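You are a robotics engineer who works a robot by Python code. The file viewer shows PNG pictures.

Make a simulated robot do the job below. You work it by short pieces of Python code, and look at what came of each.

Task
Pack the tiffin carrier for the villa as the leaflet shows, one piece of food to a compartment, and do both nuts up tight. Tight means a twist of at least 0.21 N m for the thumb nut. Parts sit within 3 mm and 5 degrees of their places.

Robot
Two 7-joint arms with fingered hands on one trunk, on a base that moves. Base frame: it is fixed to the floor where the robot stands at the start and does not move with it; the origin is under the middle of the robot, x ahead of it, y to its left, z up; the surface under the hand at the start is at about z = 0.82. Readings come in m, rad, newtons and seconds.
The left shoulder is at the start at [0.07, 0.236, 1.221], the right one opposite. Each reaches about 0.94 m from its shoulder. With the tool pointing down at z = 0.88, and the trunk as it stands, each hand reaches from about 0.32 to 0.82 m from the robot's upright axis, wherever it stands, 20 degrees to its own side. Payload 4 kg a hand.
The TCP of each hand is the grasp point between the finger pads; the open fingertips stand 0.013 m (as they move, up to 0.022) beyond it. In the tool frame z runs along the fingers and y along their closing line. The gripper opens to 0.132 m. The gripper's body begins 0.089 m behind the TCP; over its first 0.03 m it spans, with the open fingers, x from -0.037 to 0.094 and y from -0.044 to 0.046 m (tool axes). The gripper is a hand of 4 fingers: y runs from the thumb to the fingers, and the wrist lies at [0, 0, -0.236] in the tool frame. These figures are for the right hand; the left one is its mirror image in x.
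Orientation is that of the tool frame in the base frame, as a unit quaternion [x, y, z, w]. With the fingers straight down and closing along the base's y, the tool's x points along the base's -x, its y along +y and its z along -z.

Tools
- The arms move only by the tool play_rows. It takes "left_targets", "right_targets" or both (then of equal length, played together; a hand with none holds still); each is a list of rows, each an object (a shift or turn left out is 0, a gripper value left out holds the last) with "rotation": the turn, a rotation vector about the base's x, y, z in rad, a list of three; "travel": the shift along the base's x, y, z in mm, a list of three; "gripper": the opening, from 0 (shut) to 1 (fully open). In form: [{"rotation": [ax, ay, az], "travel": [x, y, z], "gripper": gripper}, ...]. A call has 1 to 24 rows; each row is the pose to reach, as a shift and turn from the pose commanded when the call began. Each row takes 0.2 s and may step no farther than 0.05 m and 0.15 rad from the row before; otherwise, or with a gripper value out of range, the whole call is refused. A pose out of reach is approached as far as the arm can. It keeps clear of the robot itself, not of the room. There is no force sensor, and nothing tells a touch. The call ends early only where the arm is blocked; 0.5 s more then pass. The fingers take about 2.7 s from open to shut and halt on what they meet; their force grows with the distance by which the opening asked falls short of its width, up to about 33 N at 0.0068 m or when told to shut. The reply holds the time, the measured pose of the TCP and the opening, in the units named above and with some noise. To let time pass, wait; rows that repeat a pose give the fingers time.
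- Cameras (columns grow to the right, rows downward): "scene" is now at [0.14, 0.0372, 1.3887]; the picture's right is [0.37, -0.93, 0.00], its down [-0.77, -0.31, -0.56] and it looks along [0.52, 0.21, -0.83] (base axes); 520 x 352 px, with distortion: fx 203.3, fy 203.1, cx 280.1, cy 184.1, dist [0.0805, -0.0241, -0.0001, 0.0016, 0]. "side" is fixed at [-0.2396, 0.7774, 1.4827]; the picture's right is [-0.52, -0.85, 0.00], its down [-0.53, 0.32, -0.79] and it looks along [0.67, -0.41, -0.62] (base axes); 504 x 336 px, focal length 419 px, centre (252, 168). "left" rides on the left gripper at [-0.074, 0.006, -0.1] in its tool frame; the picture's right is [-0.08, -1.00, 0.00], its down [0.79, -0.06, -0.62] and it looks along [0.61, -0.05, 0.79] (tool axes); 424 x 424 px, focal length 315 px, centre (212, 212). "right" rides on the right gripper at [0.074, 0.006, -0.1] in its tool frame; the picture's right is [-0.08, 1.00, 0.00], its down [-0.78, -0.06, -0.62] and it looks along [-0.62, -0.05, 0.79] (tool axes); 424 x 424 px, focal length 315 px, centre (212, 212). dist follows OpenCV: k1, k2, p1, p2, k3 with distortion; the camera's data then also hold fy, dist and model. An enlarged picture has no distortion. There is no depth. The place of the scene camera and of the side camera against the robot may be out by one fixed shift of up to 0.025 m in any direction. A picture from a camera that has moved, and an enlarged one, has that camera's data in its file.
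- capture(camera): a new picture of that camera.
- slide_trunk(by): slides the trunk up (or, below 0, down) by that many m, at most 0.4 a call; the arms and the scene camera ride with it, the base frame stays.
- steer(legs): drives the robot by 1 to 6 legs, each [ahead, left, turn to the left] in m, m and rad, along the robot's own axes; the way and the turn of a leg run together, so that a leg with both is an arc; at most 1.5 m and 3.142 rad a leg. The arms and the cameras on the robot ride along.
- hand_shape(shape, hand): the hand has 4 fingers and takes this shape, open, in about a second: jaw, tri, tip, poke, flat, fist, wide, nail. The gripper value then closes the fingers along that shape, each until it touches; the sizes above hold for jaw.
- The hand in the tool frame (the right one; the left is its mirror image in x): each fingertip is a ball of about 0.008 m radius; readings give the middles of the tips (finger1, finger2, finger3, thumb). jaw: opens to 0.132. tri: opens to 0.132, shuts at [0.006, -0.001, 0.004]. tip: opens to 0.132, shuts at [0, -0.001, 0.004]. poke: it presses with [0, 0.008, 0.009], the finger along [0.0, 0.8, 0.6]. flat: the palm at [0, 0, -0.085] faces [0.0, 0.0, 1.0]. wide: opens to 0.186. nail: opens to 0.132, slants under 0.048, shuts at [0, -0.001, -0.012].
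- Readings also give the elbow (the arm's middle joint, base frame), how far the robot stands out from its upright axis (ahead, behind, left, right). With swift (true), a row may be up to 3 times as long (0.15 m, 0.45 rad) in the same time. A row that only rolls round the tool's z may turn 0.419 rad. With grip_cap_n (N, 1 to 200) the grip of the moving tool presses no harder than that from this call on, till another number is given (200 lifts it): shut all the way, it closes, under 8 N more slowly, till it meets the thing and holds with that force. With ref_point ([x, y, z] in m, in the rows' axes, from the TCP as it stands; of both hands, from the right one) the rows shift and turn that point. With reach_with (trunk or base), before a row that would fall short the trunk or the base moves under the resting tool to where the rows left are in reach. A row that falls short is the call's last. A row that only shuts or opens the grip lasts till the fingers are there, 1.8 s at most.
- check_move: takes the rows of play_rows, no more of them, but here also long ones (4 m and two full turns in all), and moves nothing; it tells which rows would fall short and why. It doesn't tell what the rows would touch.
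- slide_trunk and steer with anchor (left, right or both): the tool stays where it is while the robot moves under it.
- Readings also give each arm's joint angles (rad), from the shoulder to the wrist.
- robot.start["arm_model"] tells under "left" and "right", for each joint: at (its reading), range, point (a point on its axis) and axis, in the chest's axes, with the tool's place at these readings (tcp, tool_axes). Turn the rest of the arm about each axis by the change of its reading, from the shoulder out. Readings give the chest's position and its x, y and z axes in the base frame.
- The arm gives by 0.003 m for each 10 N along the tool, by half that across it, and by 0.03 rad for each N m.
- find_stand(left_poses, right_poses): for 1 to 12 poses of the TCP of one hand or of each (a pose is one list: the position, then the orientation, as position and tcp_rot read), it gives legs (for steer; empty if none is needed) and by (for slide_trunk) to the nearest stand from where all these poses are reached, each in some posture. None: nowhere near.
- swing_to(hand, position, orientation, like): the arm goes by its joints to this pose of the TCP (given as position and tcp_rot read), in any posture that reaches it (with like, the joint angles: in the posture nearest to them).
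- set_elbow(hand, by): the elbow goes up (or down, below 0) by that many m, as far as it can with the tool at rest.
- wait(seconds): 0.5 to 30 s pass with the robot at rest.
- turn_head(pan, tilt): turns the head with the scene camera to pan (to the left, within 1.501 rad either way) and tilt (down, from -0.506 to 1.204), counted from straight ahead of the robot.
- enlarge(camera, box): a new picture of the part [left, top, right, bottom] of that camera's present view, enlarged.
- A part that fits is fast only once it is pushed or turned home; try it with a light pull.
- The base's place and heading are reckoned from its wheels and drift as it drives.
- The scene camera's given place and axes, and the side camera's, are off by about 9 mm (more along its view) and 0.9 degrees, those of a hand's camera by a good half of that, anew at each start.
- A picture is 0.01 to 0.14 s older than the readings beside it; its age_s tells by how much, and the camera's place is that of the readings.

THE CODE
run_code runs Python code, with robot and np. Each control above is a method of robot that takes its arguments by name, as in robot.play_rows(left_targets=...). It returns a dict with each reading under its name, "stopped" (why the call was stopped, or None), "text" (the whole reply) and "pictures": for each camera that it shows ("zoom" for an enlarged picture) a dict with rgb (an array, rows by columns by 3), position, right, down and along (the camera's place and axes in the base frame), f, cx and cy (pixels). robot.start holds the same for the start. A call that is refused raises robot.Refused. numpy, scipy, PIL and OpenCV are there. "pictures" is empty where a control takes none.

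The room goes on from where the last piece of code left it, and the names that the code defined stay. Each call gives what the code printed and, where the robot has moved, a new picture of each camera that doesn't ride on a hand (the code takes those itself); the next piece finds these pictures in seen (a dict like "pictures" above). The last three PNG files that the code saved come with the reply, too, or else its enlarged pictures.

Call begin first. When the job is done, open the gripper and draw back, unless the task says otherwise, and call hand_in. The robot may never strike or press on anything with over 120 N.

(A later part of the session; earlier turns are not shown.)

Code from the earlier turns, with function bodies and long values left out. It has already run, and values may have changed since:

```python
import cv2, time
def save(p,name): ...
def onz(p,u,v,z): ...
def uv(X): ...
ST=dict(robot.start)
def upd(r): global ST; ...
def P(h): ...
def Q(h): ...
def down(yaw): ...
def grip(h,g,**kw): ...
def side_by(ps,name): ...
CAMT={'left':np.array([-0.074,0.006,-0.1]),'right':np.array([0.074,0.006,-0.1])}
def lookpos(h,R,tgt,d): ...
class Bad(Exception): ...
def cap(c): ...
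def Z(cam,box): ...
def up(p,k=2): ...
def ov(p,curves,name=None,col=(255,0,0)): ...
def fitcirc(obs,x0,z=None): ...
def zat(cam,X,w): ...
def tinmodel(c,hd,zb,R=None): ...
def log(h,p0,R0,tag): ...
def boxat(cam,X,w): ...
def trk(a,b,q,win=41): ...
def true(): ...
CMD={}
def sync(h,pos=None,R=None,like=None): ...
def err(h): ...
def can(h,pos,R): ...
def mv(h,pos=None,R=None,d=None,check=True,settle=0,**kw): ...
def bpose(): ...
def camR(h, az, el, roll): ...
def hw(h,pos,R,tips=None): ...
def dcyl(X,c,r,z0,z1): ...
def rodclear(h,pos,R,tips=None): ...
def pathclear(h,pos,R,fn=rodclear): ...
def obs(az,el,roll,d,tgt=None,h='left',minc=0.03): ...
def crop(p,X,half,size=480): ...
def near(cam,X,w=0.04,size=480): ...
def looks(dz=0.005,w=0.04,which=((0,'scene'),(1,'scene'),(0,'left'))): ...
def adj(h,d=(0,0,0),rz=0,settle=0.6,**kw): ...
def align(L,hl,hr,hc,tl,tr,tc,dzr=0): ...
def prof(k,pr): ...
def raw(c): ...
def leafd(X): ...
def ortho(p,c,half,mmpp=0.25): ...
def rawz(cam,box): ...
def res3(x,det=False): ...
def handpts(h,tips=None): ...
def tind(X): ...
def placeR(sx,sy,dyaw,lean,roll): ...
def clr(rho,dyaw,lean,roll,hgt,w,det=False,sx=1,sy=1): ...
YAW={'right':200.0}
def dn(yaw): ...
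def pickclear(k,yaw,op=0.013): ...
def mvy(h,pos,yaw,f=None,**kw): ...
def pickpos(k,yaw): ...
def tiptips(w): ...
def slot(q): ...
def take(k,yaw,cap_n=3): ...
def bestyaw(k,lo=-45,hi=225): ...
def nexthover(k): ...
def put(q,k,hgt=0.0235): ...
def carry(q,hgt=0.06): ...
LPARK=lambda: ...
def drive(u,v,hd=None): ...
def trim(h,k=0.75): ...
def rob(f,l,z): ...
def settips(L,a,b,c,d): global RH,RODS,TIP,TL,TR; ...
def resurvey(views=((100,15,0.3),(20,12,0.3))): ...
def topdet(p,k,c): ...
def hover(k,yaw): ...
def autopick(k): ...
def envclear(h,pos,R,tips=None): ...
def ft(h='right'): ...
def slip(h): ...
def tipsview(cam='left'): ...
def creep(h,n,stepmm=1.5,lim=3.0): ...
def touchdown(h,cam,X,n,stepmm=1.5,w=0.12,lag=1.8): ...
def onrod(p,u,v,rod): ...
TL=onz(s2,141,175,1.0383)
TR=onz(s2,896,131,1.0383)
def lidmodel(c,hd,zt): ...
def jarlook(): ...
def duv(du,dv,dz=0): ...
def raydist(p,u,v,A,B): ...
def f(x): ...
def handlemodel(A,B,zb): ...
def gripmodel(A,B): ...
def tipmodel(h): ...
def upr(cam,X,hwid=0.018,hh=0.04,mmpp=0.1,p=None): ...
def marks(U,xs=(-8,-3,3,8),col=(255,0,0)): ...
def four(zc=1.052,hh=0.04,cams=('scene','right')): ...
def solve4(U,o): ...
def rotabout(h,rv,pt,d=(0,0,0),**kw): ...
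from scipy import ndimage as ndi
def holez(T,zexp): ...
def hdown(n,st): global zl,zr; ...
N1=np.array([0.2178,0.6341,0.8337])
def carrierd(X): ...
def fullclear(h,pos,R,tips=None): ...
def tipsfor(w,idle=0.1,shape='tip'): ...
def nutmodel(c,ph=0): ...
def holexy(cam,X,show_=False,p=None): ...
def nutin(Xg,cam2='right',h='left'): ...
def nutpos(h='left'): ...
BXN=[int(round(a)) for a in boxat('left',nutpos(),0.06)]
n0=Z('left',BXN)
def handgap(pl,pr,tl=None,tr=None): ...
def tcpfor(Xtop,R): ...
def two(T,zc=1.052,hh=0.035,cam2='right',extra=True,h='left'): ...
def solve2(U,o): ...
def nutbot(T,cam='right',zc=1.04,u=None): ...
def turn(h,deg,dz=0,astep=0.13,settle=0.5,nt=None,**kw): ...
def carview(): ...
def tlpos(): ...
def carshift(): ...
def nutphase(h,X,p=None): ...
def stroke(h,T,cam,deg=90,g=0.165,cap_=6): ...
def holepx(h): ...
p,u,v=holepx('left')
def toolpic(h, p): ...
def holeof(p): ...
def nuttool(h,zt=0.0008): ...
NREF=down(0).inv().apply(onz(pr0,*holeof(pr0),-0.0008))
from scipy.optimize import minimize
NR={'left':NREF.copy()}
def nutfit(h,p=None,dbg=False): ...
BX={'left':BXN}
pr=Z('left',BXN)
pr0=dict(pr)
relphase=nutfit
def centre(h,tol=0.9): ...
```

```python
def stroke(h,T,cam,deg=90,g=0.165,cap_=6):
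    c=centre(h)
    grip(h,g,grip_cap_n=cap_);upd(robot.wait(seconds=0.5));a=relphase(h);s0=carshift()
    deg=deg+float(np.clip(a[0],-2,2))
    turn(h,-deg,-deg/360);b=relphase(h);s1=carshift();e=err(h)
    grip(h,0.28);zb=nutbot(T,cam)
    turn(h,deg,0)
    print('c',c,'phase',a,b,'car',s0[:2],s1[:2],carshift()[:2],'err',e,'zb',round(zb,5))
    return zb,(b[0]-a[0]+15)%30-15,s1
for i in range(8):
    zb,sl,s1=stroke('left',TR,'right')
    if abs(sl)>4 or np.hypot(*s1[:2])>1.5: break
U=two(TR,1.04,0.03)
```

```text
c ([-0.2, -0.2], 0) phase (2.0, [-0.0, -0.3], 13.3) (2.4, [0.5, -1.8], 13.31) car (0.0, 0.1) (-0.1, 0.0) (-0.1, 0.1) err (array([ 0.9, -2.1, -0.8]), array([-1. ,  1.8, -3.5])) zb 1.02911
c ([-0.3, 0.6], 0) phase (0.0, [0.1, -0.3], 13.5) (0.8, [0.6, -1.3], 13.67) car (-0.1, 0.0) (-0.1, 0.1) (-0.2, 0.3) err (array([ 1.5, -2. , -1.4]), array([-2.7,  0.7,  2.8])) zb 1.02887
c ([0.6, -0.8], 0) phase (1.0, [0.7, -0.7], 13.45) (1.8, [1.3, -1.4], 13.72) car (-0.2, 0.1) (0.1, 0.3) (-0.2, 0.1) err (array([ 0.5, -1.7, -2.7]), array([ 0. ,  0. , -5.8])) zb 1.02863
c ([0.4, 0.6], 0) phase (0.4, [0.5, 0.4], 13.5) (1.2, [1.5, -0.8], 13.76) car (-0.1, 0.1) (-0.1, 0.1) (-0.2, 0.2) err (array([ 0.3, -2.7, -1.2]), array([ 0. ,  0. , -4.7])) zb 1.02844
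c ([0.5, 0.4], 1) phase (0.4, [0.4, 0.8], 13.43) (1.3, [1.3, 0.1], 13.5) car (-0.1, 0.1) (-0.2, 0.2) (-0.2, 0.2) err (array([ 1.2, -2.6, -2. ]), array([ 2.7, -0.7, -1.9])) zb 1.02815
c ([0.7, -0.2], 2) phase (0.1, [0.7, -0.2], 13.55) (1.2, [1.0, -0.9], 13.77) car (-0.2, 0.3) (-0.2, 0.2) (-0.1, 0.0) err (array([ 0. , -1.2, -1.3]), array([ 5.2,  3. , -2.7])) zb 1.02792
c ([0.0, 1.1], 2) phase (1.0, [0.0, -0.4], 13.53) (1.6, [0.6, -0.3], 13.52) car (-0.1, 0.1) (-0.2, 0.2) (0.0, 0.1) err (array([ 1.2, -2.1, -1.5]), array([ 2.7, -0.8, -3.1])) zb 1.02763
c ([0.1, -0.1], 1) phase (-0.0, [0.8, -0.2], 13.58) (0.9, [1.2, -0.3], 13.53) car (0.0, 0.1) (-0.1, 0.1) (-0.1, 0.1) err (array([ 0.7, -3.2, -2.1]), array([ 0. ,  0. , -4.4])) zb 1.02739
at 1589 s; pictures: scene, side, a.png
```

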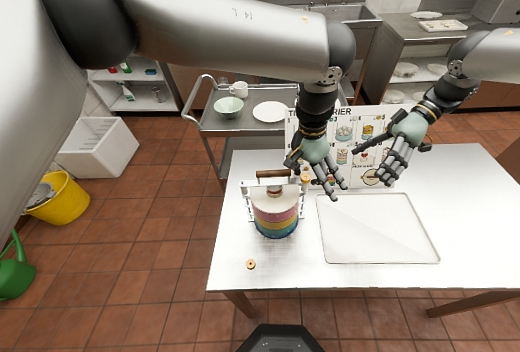

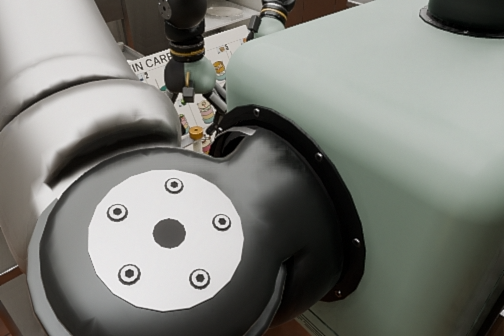

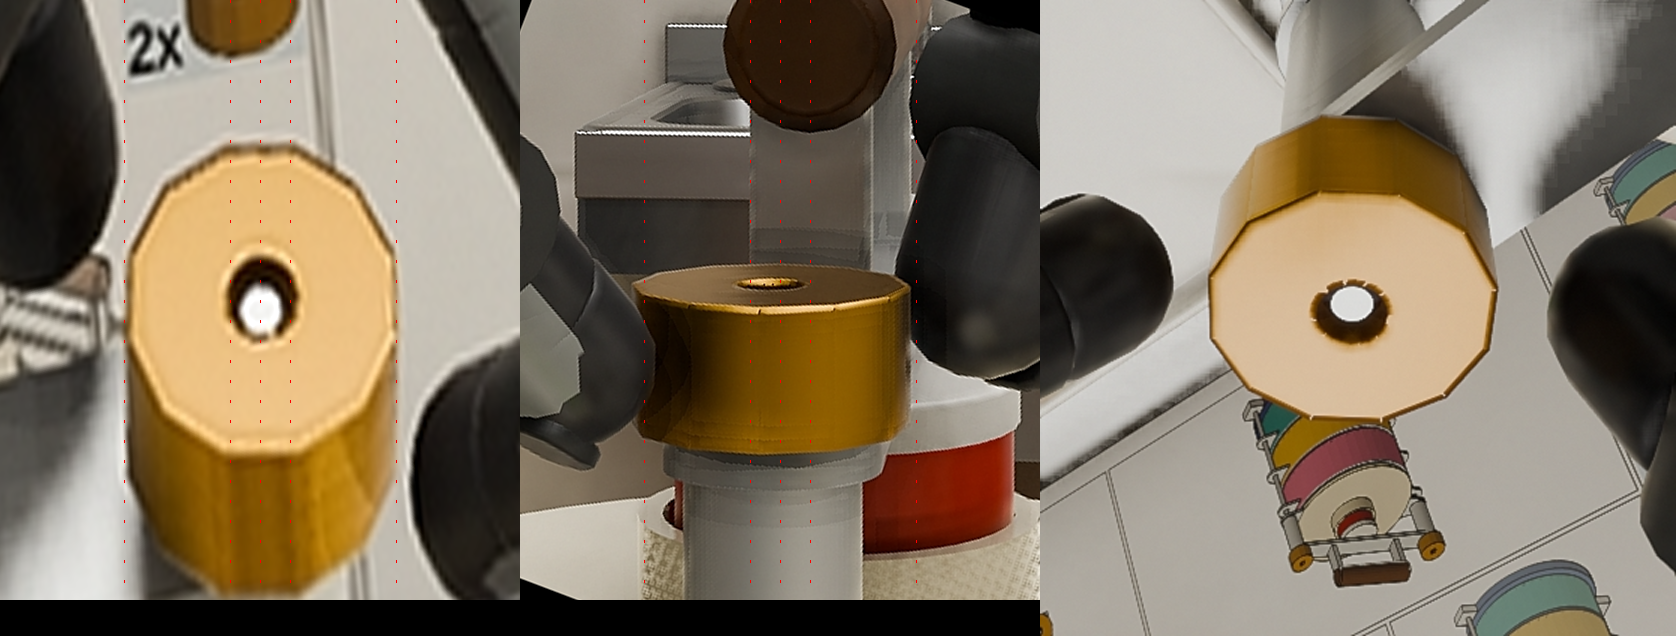

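```python
def snug(h,T,cam,st=15,total=90,g=0.165,cap_=6,lim=4):
    c=centre(h)
    grip(h,g,grip_cap_n=cap_);upd(robot.wait(seconds=0.5));a=nutfit(h);print('start',c,a,ft(h));done=0;seated=False
    while done<total-1:
        turn(h,-st,-st/360);done+=st;b=nutfit(h);s=carshift();lag=(b[0]-a[0]+15)%30-15
        print(done,'lag',round(lag,1),b[1:],'car',s[:2],'rz',err(h)[1][2])
        if abs(lag)>lim or np.hypot(*s[:2])>1.2: seated=True;break
    grip(h,0.28);upd(robot.wait(seconds=0.5));print('open',nutfit(h),'zb',round(nutbot(T,cam),5),carshift())
    turn(h,done,0)
    return seated
for i in range(4):
    if snug('left',TR,'right'): break
U=two(TR,1.04,0.03)
```

```text
start ([0.5, 0.1], 2) (0.5, [0.5, -0.0], 13.58) [[86.0, 0.0], [19.0, 6.0], [82.0, 2.0], [-22.0, 3.0]]
15 lag 0.7 ([1.0, -0.3], 13.61) car (0.1, 0.3) rz -0.5
30 lag 0.7 ([-0.5, -0.1], 13.47) car (-0.1, 0.0) rz -1.8
45 lag 0.7 ([-0.4, -0.6], 13.43) car (-0.2, 0.2) rz -0.8
60 lag 0.8 ([-0.3, -0.2], 13.5) car (-0.2, 0.3) rz -0.0
75 lag 1.1 ([-0.0, -0.4], 13.46) car (-0.1, 0.2) rz 0.8
90 lag 1.0 ([0.0, -0.2], 13.65) car (-0.3, 0.3) rz -1.7
open (1.7, [-0.1, -0.1], 13.27) zb 1.02715 (-0.2, 0.2, 0.98)
start ([-0.6, -0.8], 0) (1.3, [-0.4, -0.8], 13.47) [[86.0, -0.0], [19.0, 5.0], [81.0, 3.0], [-22.0, 3.0]]
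15 lag 0.5 ([-0.1, -0.7], 13.44) car (0.0, 0.4) rz -0.5
30 lag 0.5 ([0.0, -0.1], 13.5) car (-0.2, 0.2) rz -0.0
45 lag 0.1 ([-0.2, -0.3], 13.5) car (-0.1, 0.1) rz 2.0
60 lag -0.2 ([-0.2, -0.7], 13.53) car (-0.1, 0.2) rz 2.8
75 lag 0.1 ([-0.2, -0.9], 13.51) car (-0.1, 0.1) rz -2.0
90 lag 0.2 ([-0.8, -1.0], 13.31) car (-0.2, 0.2) rz 4.5
open (1.7, [-0.9, -0.8], 13.25) zb 1.02687 (-0.2, 0.3, 0.98)
start ([-0.3, -0.5], 2) (1.8, [-0.1, -0.4], 13.42) [[83.0, 2.0], [19.0, 5.0], [88.0, -1.0], [-21.0, 3.0]]
15 lag 0.4 ([0.4, -0.4], 13.42) car (-0.1, 0.0) rz -3.1
30 lag 0.4 ([0.6, -0.7], 13.44) car (0.0, 0.3) rz -1.8
45 lag 0.3 ([0.6, -0.8], 13.45) car (-0.2, 0.2) rz 2.0
60 lag 0.8 ([0.6, -1.0], 13.44) car (0.0, 0.3) rz 1.4
75 lag 1.1 ([1.5, -1.0], 13.46) car (-0.2, 0.2) rz 0.8
90 lag 1.4 ([1.1, -1.3], 13.67) car (-0.2, 0.3) rz 0.0
open (3.3, [1.6, -1.8], 13.65) zb 1.02667 (-0.1, 0.2, 0.97)
start ([0.3, -0.5], 1) (2.8, [0.6, -0.6], 13.44) [[83.0, 3.0], [19.0, 6.0], [80.0, 3.0], [-21.0, 3.0]]
15 lag 1.4 ([-0.1, -0.5], 13.41) car (0.0, 0.1) rz 3.2
30 lag 1.7 ([0.1, -0.5], 13.43) car (-0.1, 0.3) rz 4.4
45 lag 2.8 ([0.2, -0.6], 13.42) car (0.0, 0.4) rz 4.8
60 lag 3.9 ([0.4, -0.8], 13.62) car (0.0, 0.3) rz 2.8
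75 lag 6.6 ([1.5, -1.1], 13.68) car (0.0, 0.5) rz 3.6
open (9.7, [1.2, -1.5], 13.65) zb 1.02658 (0.0, 0.3, 0.92)
at 1660 s; pictures: scene, side, a.png
```

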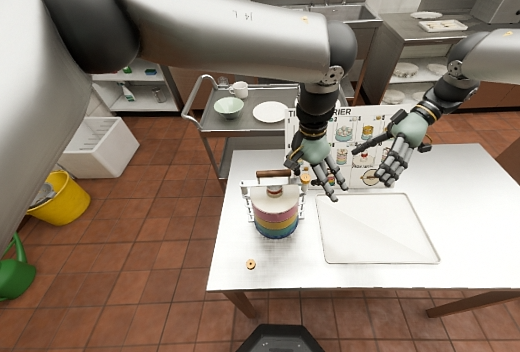

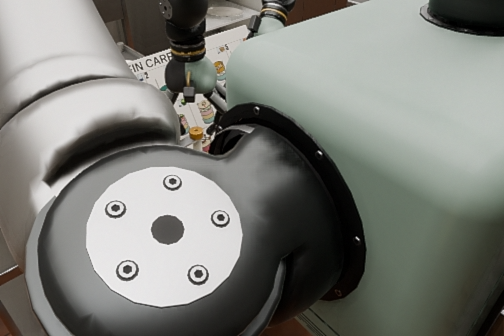

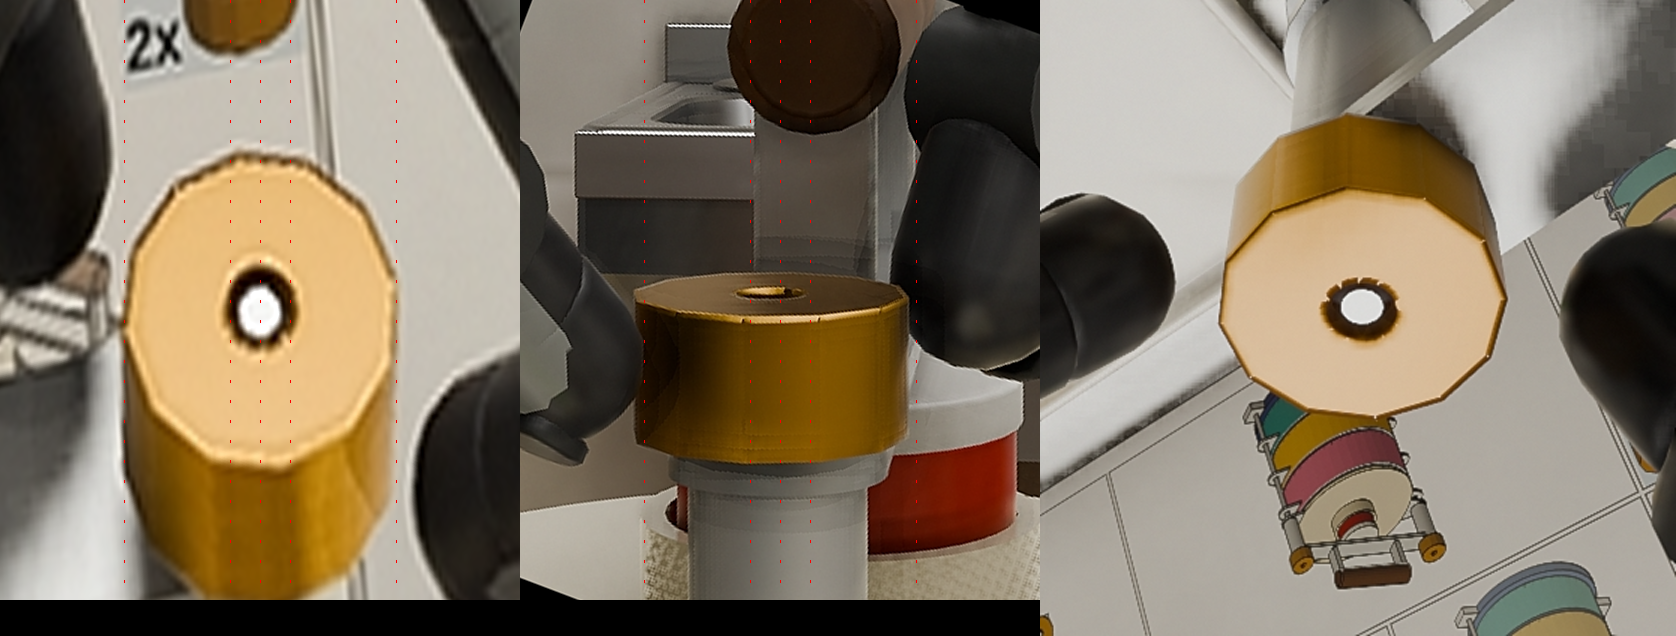

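```python
print(grip('left',0.33))
p=CMD['left'][0]+[0,0,0.075];print(pathclear('left',p,CMD['left'][1],fullclear));mv('left',p,step=0.02)
print(trim('left',0.6))
p=np.r_[N1[:2],1.11];R=down(102.5);print(pathclear('left',p,R,fullclear));mvy('left',p,102.5,step=0.03)
a=(100,30,45,.35);R2=camR('right',*a[:3]);p2=lookpos('right',R2,N1,a[3])
print(p2,pathclear('right',p2,R2,fullclear),handgap((np.r_[N1[:2],0.84],R),(p2,R2)),can('right',p2,R2)[:40])
p=np.r_[N1[:2],0.868];print(pathclear('left',p,R,fullclear));mv('left',p,step=0.03,settle=0.8);print(err('left'))
Lc=zat('left',N1,0.09)
side_by([ov(up(Lc,2),nutmodel(N1,12.5)),up(cap('left'),2)],'a.png')
```

```text
0.044
0.007023333004503772
[ 3.8 -0.4  0.4]
0.032801440897485705
[0.2814 0.4481 0.9443] 0.04965358891448768 0.09683080092664356 every row is in reach
right fingertips a
0.04307426444142772
(array([-1.5,  0.2,  0.3]), array([-1.3, -1.6,  2.8]))
at 1667 s; pictures: scene, side, a.png
```

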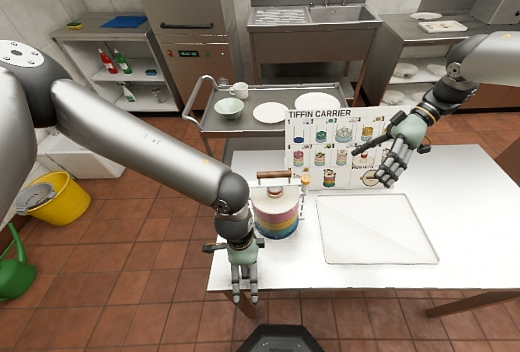

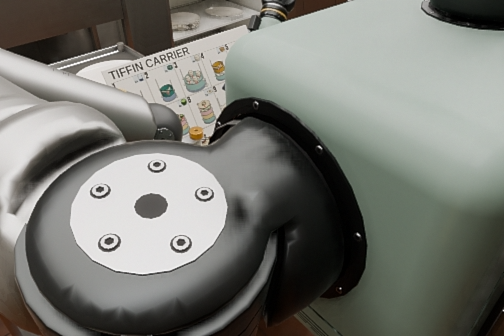

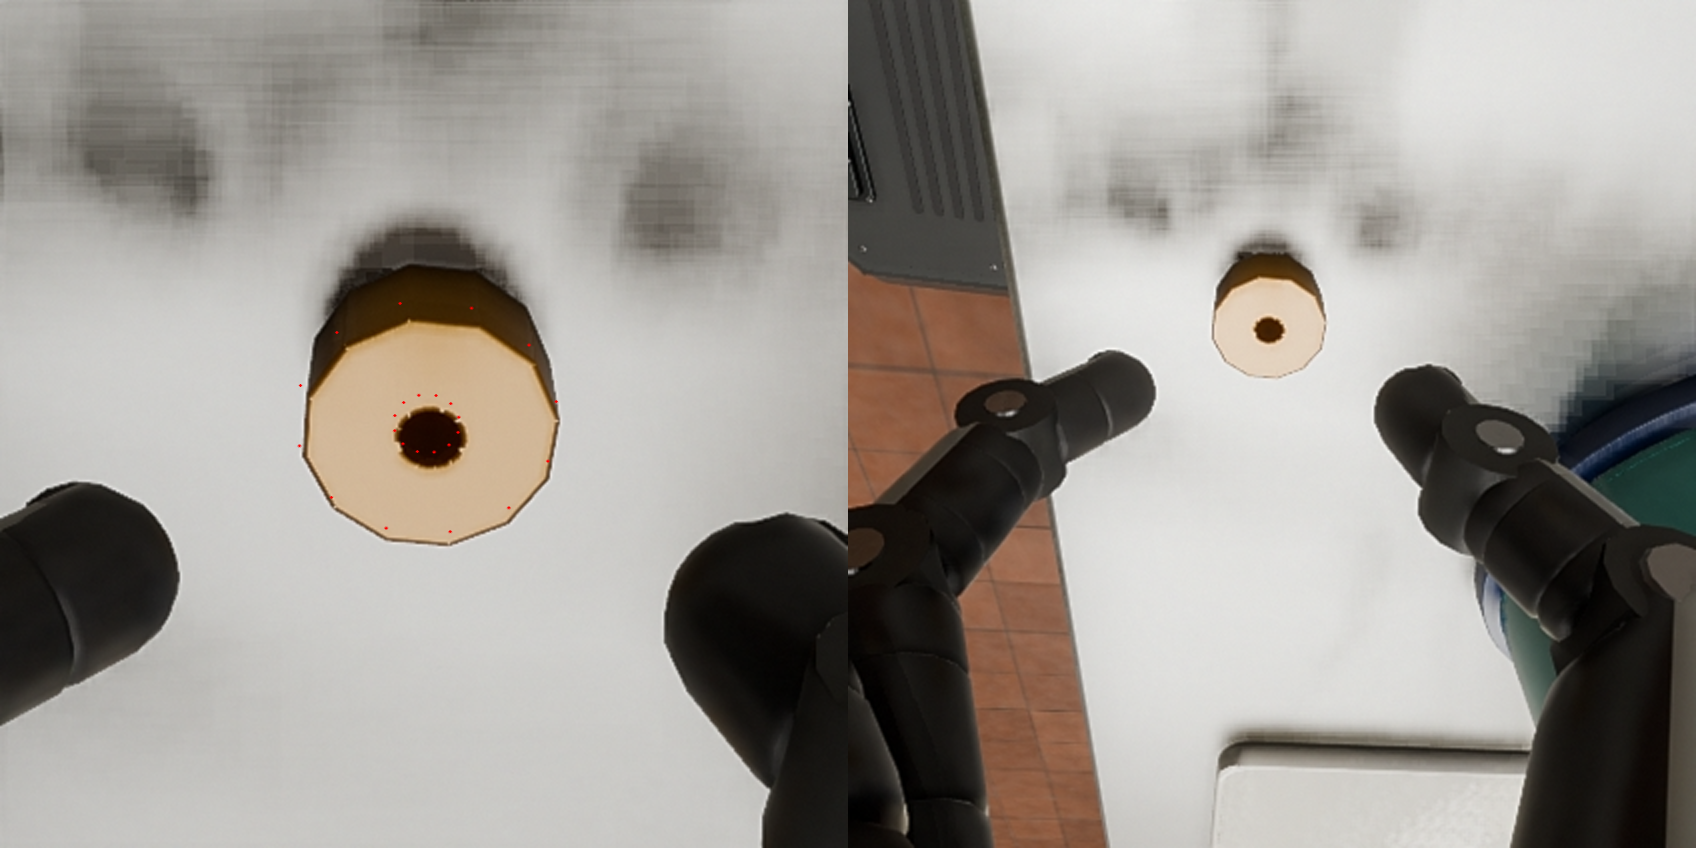

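```python
pm=np.array([0.33,0.36,1.03]);Rm=camR('right',100,25,35)
print(pathclear('right',pm,Rm,fullclear));mv('right',pm,Rm)
R2=camR('right',100,30,45);p2=lookpos('right',R2,N1,.39);print(pathclear('right',p2,R2,fullclear));mv('right',p2,R2,settle=0.5)
mv('left',np.r_[N1[:2],0.8385],step=0.01,settle=0.8);print(err('left'))
X,t=nutin(N1);print(nutfit('left'))
side_by([marks(upr('right',N1,hwid=0.045,hh=0.03),(-14,0,14)),up(Z('left',BXN),1.5)],'a.png')
```

```text
0.1108161905178788
0.0688872762283905
(array([ 0.8, -0.7, -0.2]), array([-1.3, -1.6,  2.8]))
hole (array([0.2187, 0.6325, 0.8342]), [0.0018, 0.0018]) in tool [0.8504 0.0848 4.0512]
(-2.4, [-2.5, 0.7], 12.91)
at 1673 s; pictures: scene, side, a.png
```

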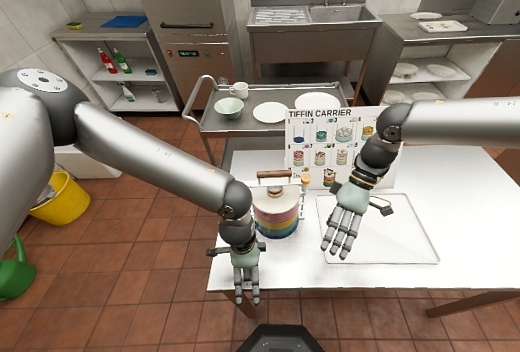

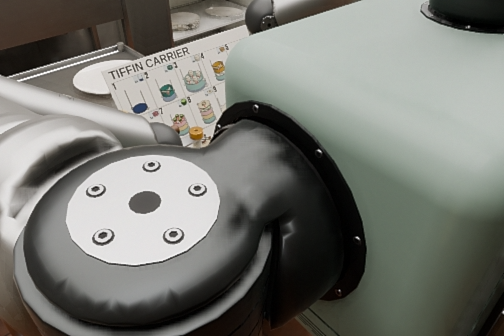

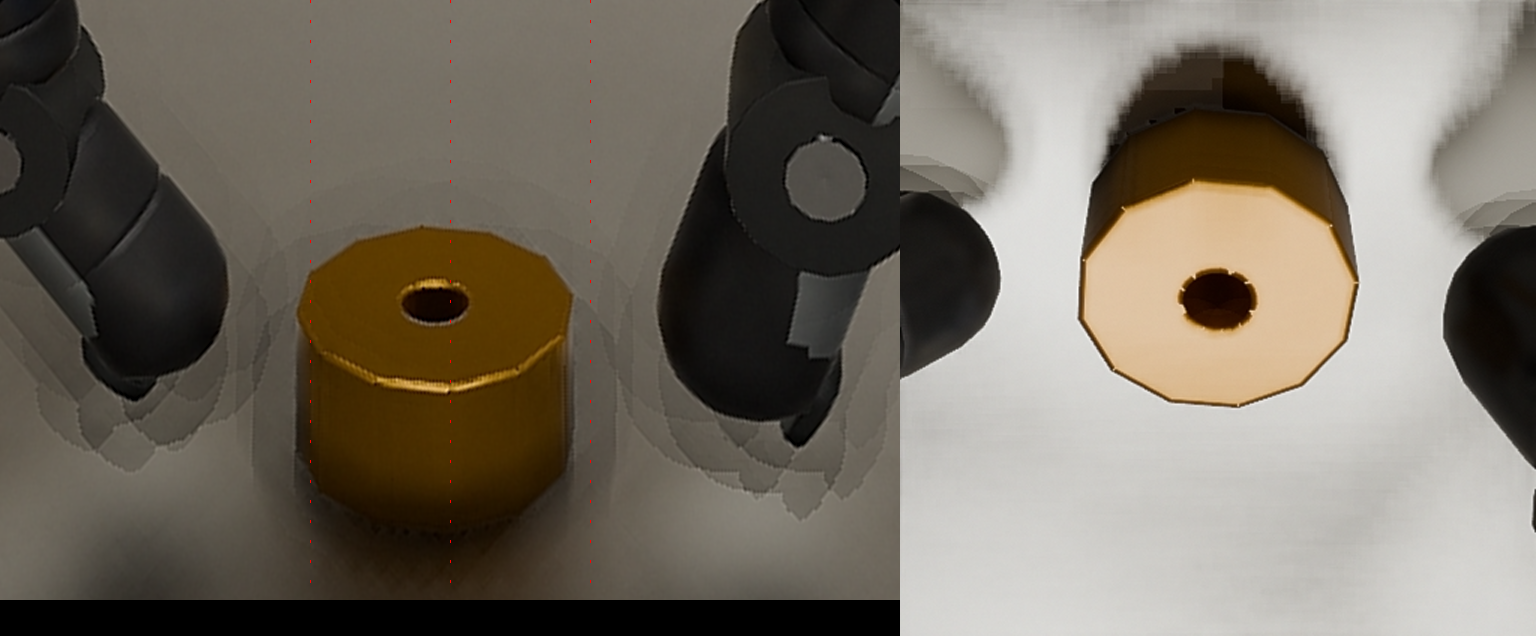

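```python
dt=Q('left').apply([0.0,0.0007,0.0032]);mv('left',CMD['left'][0]+dt,down(101),settle=0.7);YAW['left']=101
print(centre('left'),nutfit('left'));nutin(N1)
print(grip('left',0.25,grip_cap_n=6),ft('left'))
print(grip('left',0.165),ft('left'));upd(robot.wait(seconds=0.7));print(ST['left_grip_width'],ft('left'),nutfit('left'))
a=marks(upr('right',N1,hwid=0.03,hh=0.03),(-14,0,14))
mv('left',d=[0,0,0.024],step=0.008,settle=0.7);print(err('left'),ft('left'),nutfit('left'))
side_by([a,marks(upr('right',nutpos(),hwid=0.03,hh=0.03),(-14,0,14)),up(Z('left',BXN),1.5)],'a.png')
```

```text
([0.5, -0.0], 0) (-0.6, [0.5, -0.0], 13.4)
hole (array([0.218 , 0.6334, 0.8336]), [0.0014, 0.0014]) in tool [-1.3923 -1.252   0.4242]
0.0329 [[99.0, -9.0], [22.0, 4.0], [102.0, -12.0], [-25.0, 3.0]]
0.0231 [[91.0, -3.0], [17.0, 5.0], [94.0, -5.0], [-21.0, 3.0]]
0.0229 [[86.0, 2.0], [17.0, 5.0], [88.0, -1.0], [-21.0, 3.0]] (0.5, [0.9, -0.6], 13.4)
(array([-0.7, -2.2,  0.6]), array([2.5, 3.1, 0.6])) [[80.0, 2.0], [17.0, 5.0], [88.0, -0.0], [-21.0, 3.0]] (0.8, [1.6, -0.8], 13.69)
at 1679 s; pictures: scene, side, a.png
```

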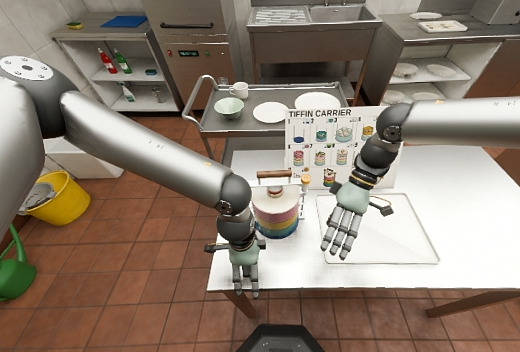

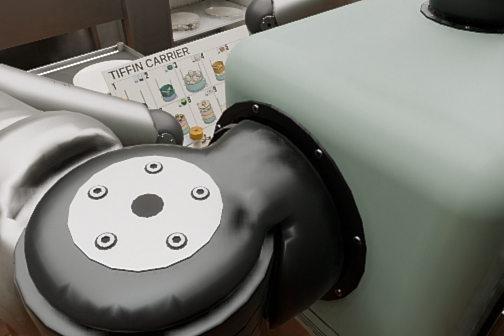

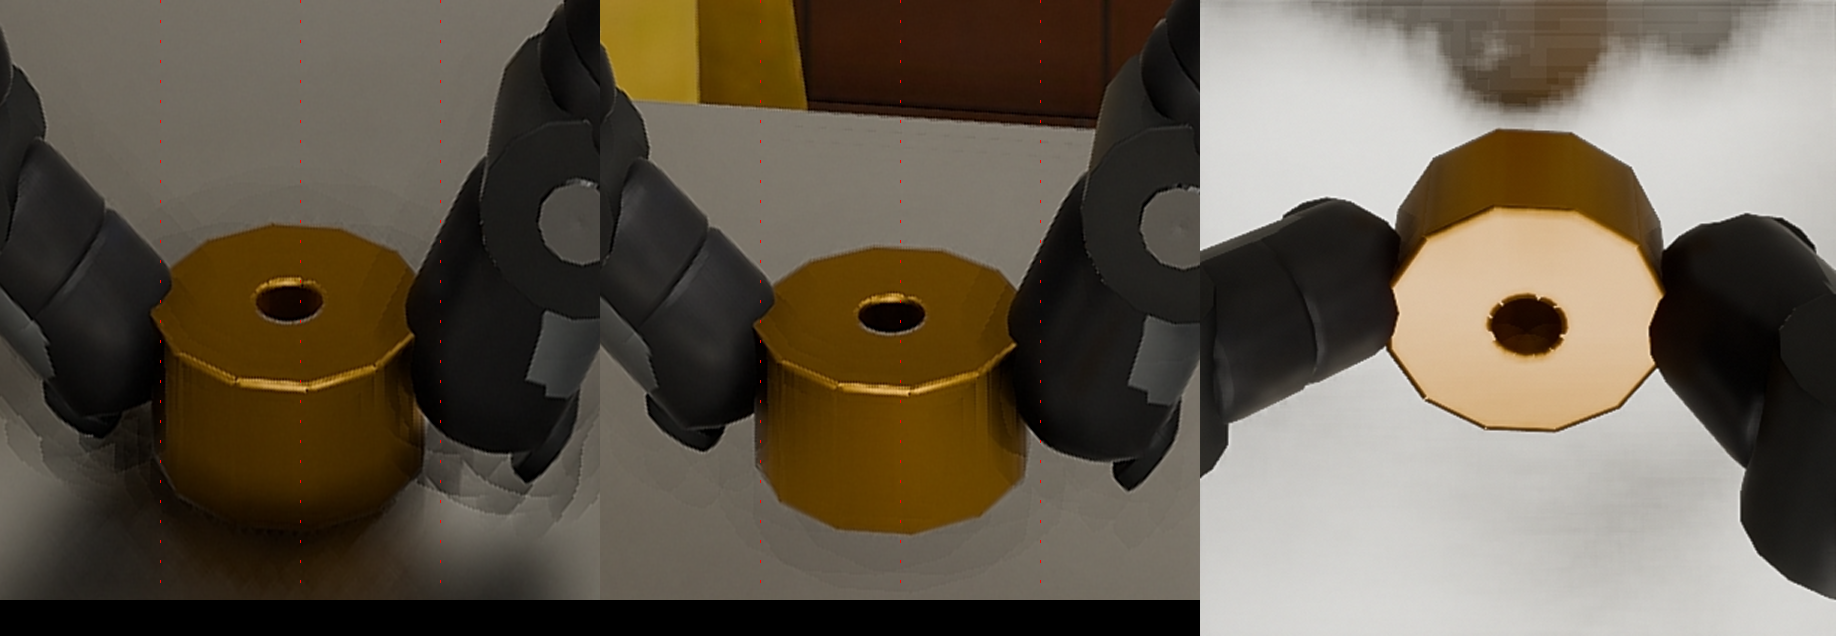

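```python
mv('right',pm,Rm)
mv('left',np.r_[N1[:2]+[0.0,0.0],1.0],step=0.02)
p=np.r_[N1[:2]+[0.03,0.03],1.10];print(pathclear('left',p,down(70),fullclear),can('left',p,down(70))[:30])
mvy('left',p,70,step=0.02,astep=0.08)
R=down(60);p=tcpfor(np.r_[TL[:2],1.10],R);print(pathclear('left',p,R,fullclear));mvy('left',p,60,step=0.02,settle=0.5);print(nutfit('left'),ft('left'))
for a in [(60,8,45,.40),(55,8,45,.40),(55,8,70,.38),(50,8,60,.40),(60,8,70,.38),(60,8,20,.38)]:
    R=camR('right',*a[:3]);p=lookpos('right',R,TL+[0,0,0.003],a[3])
    print(a,p,uv(p),round(pathclear('right',p,R,fullclear),3),'gap',round(min(handgap((np.r_[TL[:2],z],down(y)),(p,R),tipsfor(0.036)) for y in (60,90,120,150,165) for z in (1.04,1.09)),3),can('right',p,R)[:60])
```

```text
0.06620578784154643 every row is in reach
left fin
0.030920504871895516
(1.1, [1.1, -0.5], 13.67) [[81.0, 3.0], [17.0, 5.0], [79.0, 3.0], [-21.0, 3.0]]
(60, 8, 45, 0.4) [0.2713 0.4193 1.0769] [0.3375 0.3682] 0.109 gap 0.14 every row is in reach
right fingertips at the last pose, as 
(55, 8, 45, 0.4) [0.2495 0.4288 1.0769] [0.3175 0.3812] 0.11 gap 0.141 every row is in reach
right fingertips at the last pose, as 
(55, 8, 70, 0.38) [0.2573 0.4472 1.0753] [0.3283 0.398 ] 0.105 gap 0.119 every row is in reach
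right fingertips at the last pose, as 
(50, 8, 60, 0.4) [0.2281 0.4405 1.0776] [0.2983 0.3963] 0.11 gap 0.139 every row is in reach
right fingertips at the last pose, as 
(60, 8, 70, 0.38) [0.2775 0.4383 1.0753] [0.3467 0.3859] 0.1 gap 0.119 every row is in reach
right fingertips at the last pose, as 
(60, 8, 20, 0.38) [0.2794 0.4373 1.0733] [0.3484 0.3846] 0.091 gap 0.126 every row is in reach
right fingertips at the last pose, as
at 1686 s; pictures: scene, side, 3740_zoom.png
```

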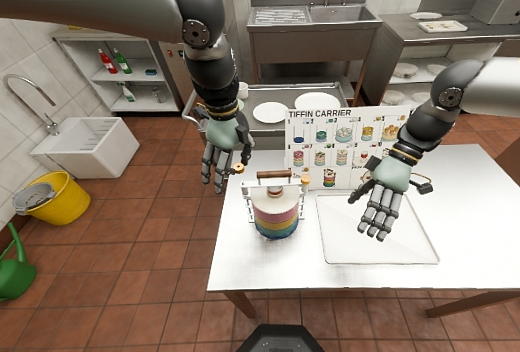

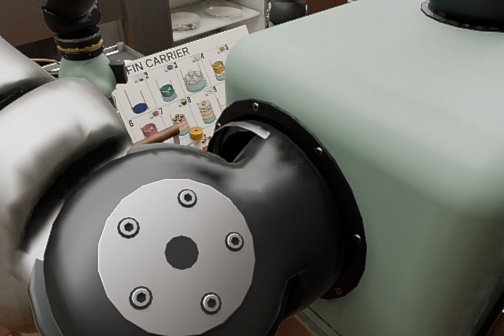

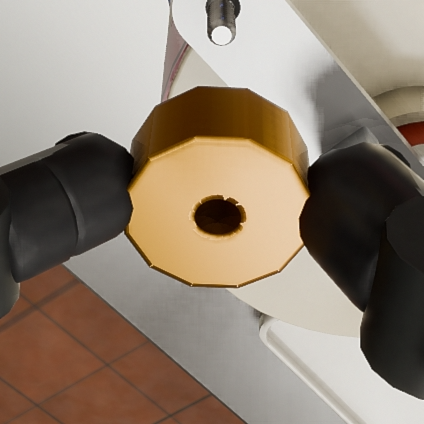

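```python
a=(60,8,45,.37);R=camR('right',*a[:3]);p=lookpos('right',R,TL+[0,0,0.003],a[3]);print(pathclear('right',p,R,fullclear));mv('right',p,R,settle=0.5)
R=down(60);p=tcpfor(np.r_[TL[:2],1.039+0.014+0.013],R);print(pathclear('left',p,R,fullclear))
mv('left',p,R,step=0.015,settle=0.8);print(err('left'),ft('left'))
U=two(TL)
```

```text
0.08911120235454048
0.0171956574061286
(array([-1.4, -1.5, -0.7]), array([ 2. , -3.5, -1.7])) [[81.0, 3.0], [17.0, 5.0], [79.0, 3.0], [-21.0, 3.0]]
at 1691 s; pictures: scene, side, a.png
```

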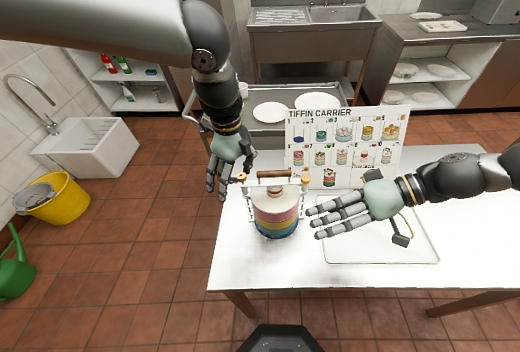

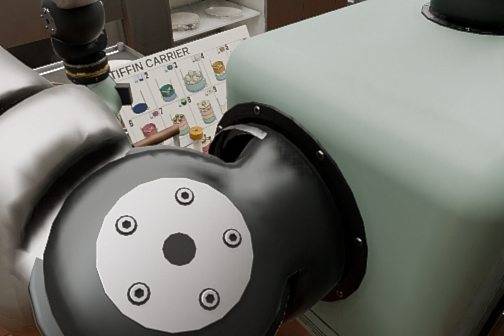

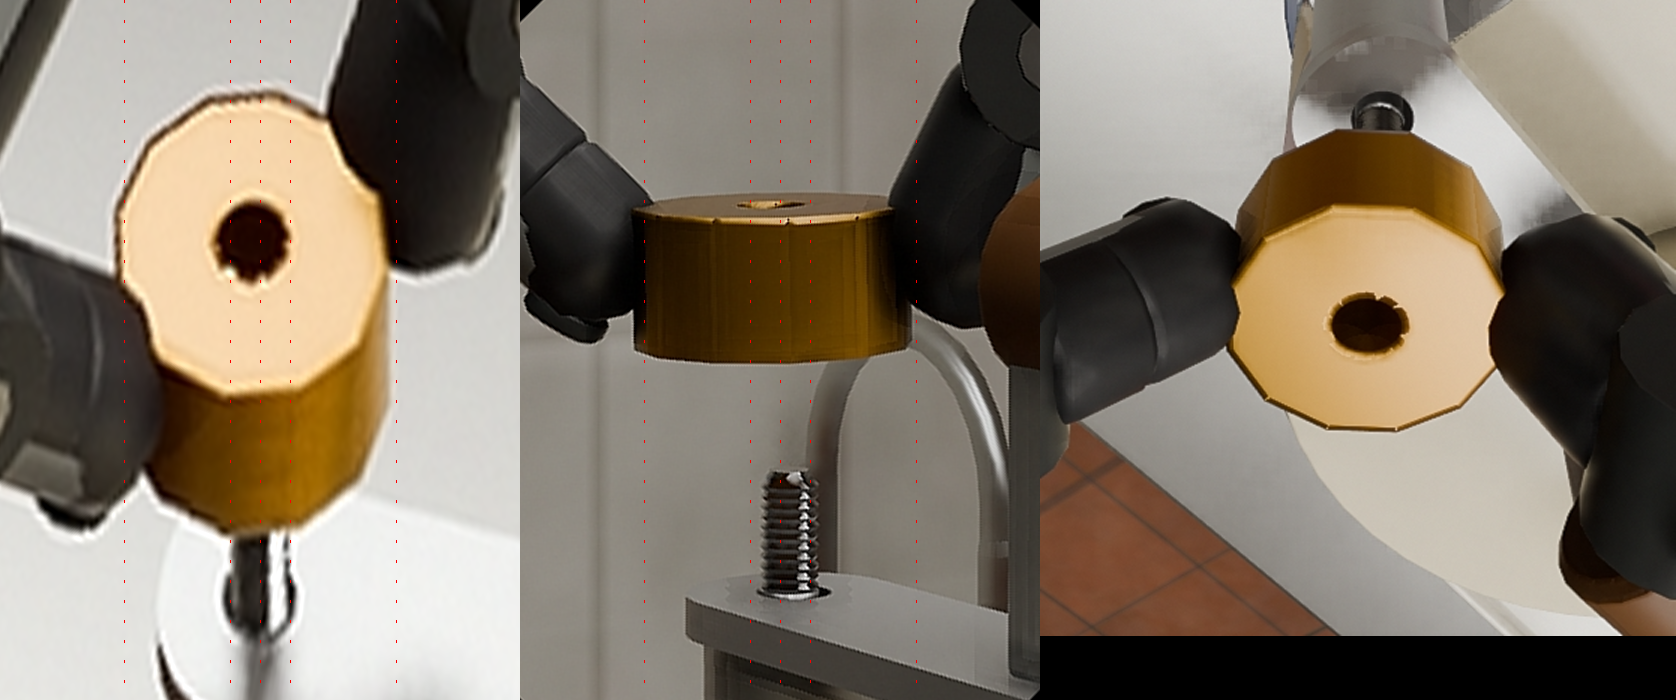

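```python
d=solve2(U,[-0.9,-1.85])
adj('left',(d[0],d[1],-9.5),step=0.005,settle=0.8);print(err('left'),round(nutbot(TL),4))
U=two(TL,1.045,0.03)
```

```text
d [1.9804 0.008 ]
(array([-0.8, -0.5,  1. ]), array([ 2. , -3.5, -1.7])) 1.0436
at 1692 s; pictures: scene, side, a.png
```

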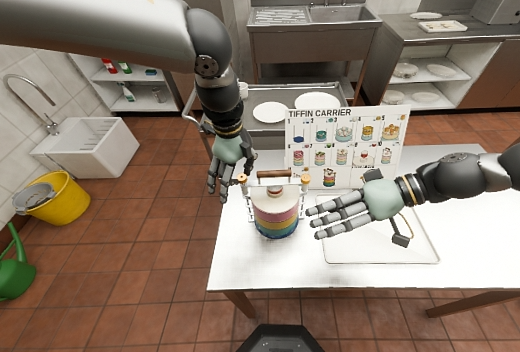

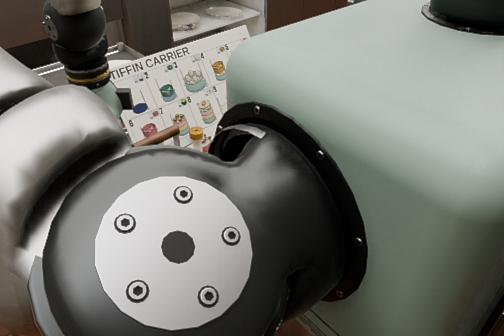

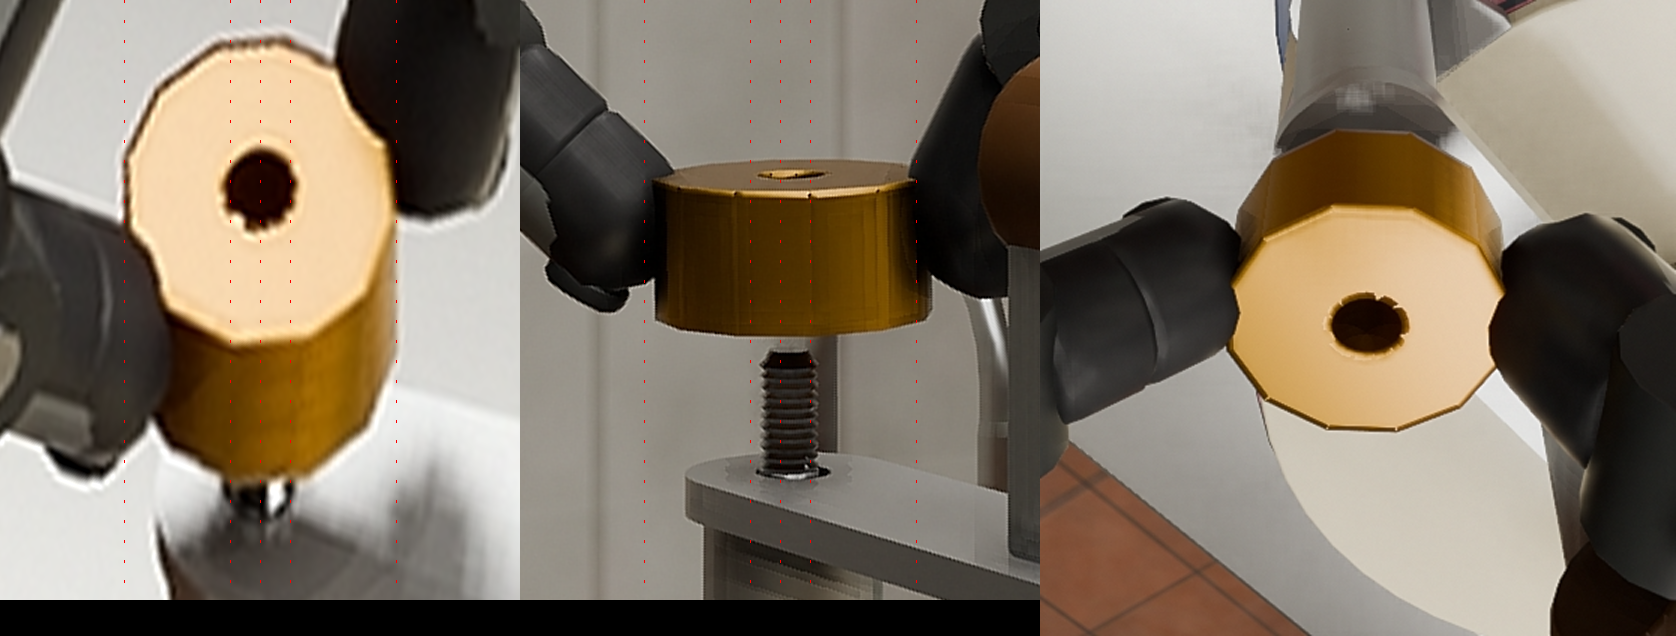

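```python
d=solve2(U,[-0.1,0.35])
adj('left',(d[0],d[1],-2.5),settle=0.6);zb=nutbot(TL);z0=zb-CMD['left'][0][2];print(err('left'),round(zb,4))
for i in range(4):
    adj('left',(0,0,-1.0),settle=0.6,check=False);zb=nutbot(TL);lag=(zb-CMD['left'][0][2]-z0)*1000
    print(err('left'),round(zb,4),'lag',round(lag,1),nutfit('left'))
    if lag>1.3: break
U=two(TL,1.045,0.03)
```

```text
d [-0.5171 -0.3789]
(array([-1.6, -1.6, -0.4]), array([-0.7, -2.7, -1.7])) 1.0399
(array([-2. , -1.3,  0.3]), array([ 2. , -3.5, -1.7])) 1.039 lag 0.1 (1.2, [1.4, -0.5], 13.69)
(array([-1.3, -1.5, -1.1]), array([ 2. , -3.5, -1.7])) 1.0366 lag -1.2 (0.2, [1.2, -0.9], 13.34)
(array([-1.1, -0.6, -1.4]), array([ 2. , -3.5, -1.7])) 1.036 lag -0.8 (0.8, [1.7, -0.6], 13.56)
(array([-0.3, -0.8, -1.8]), array([ 2. , -3.5, -1.7])) 1.0354 lag -0.5 (1.2, [1.3, -0.5], 13.66)
at 1698 s; pictures: scene, side, a.png
```

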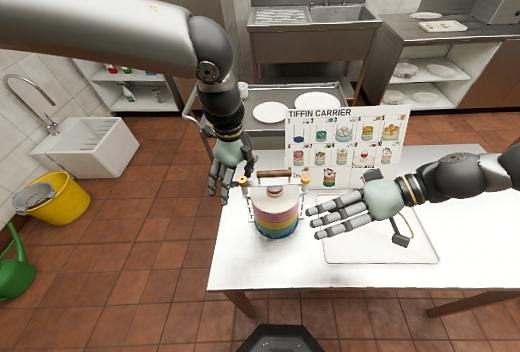

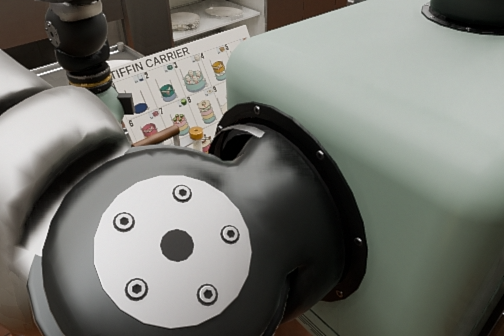

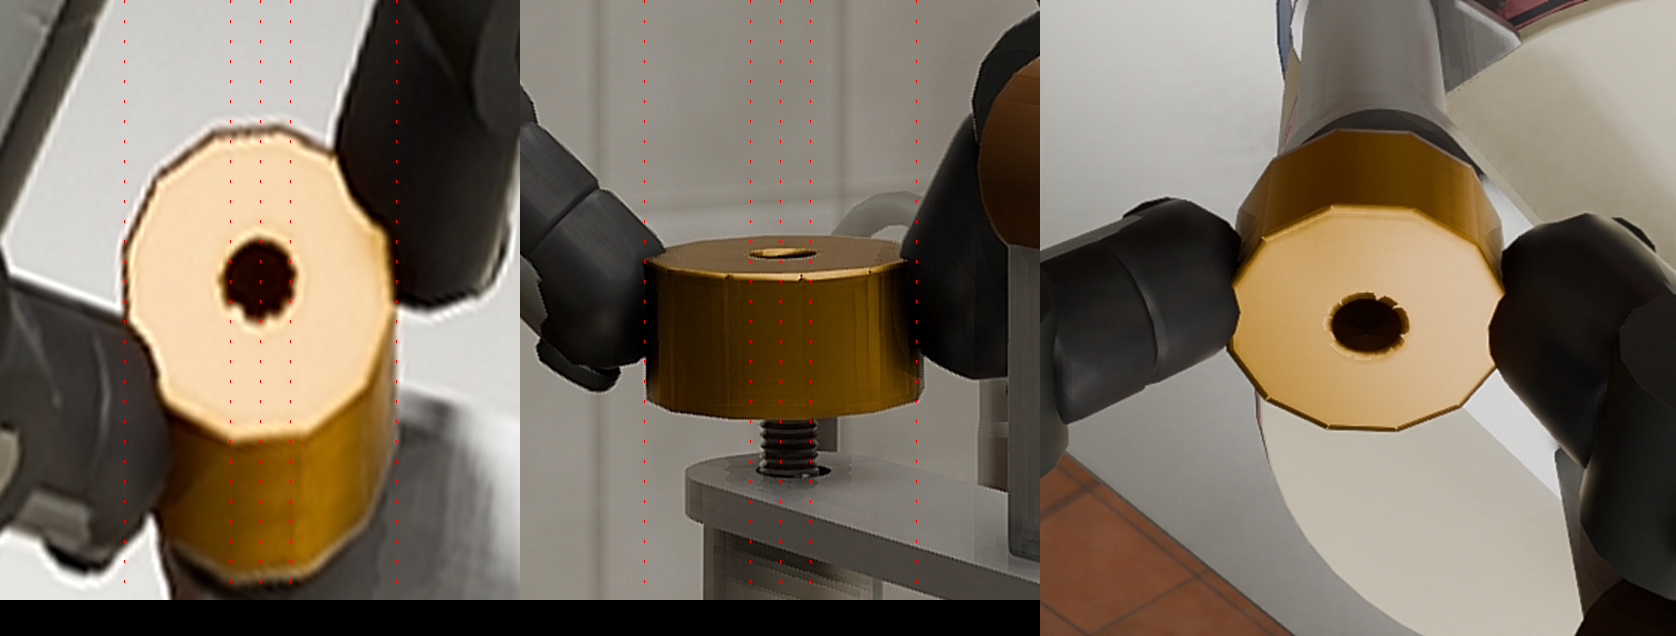

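```python
z0=zb-CMD['left'][0][2]
for i in range(7):
    adj('left',(0.1,0,-1.0),settle=0.6,check=False);zb=nutbot(TL);lag=(zb-CMD['left'][0][2]-z0)*1000
    print(err('left'),round(zb,4),'lag',round(lag,1),nutfit('left'))
    if lag>1.0 and zb<1.0325: break
U=two(TL,1.045,0.03)
for y in (160,155,150,120,90,70,60,55): print(y,round(fullclear('left',P('left'),down(y)),4),round(fullclear('left',P('left')-[0,0,0.004],down(y)),4),round(fullclear('left',P('left')-[0,0,0.004],down(y),tipsfor(0.036)),4),can('left',CMD['left'][0],down(y))[:21])
WATCH=TR.copy()
def tlpos(): return upr('scene',np.r_[WATCH[:2],1.034],hwid=0.022,hh=0.028)
TL0=tlpos();save(TL0,'b.png')
def carshift():
    u=tlpos();a=cv2.cvtColor(TL0['rgb'],cv2.COLOR_RGB2GRAY).astype(np.float32);b=cv2.cvtColor(u['rgb'],cv2.COLOR_RGB2GRAY).astype(np.float32)
    r=cv2.matchTemplate(b,a[120:300,130:310],cv2.TM_CCOEFF_NORMED);_,mx,_,l=cv2.minMaxLoc(r);return round((l[0]-130)*0.1,1),round((120-l[1])*0.1,1),round(mx,2)
```

```text
(array([-0.3, -0.8, -0.8]), array([ 2. , -3.5, -1.7])) 1.0354 lag 1.0 (1.4, [1.3, -0.5], 13.67)
(array([-2.3, -0.8, -0.1]), array([ 2. , -3.5, -1.7])) 1.0338 lag 0.5 (0.8, [1.1, -0.9], 13.19)
(array([-1.7, -0.2,  0.1]), array([ 2. , -3.5, -1.7])) 1.0332 lag 0.8 (0.7, [1.2, -0.7], 13.44)
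(array([-0.9, -1.6, -0.2]), array([ 2. , -3.5, -1.7])) 1.0325 lag 1.2 (1.0, [1.2, -0.7], 13.55)
(array([-1.1, -0.8, -0.2]), array([-0.7, -2.7, -1.7])) 1.0317 lag 1.3 (1.6, [0.6, -0.6], 13.29)
160 0.0062 0.0022 0.0028 every row is in reach
155 0.0062 0.0022 0.0035 every row is in reach
150 0.0063 0.0023 0.0043 every row is in reach
120 0.0075 0.004 0.0091 every row is in reach
90 0.0078 0.0043 0.0098 every row is in reach
70 0.0077 0.0041 0.0073 every row is in reach
60 0.0076 0.004 0.0054 every row is in reach
55 0.0076 0.0037 0.0044 every row is in reach
at 1703 s; pictures: scene, side, a.png, b.png
```

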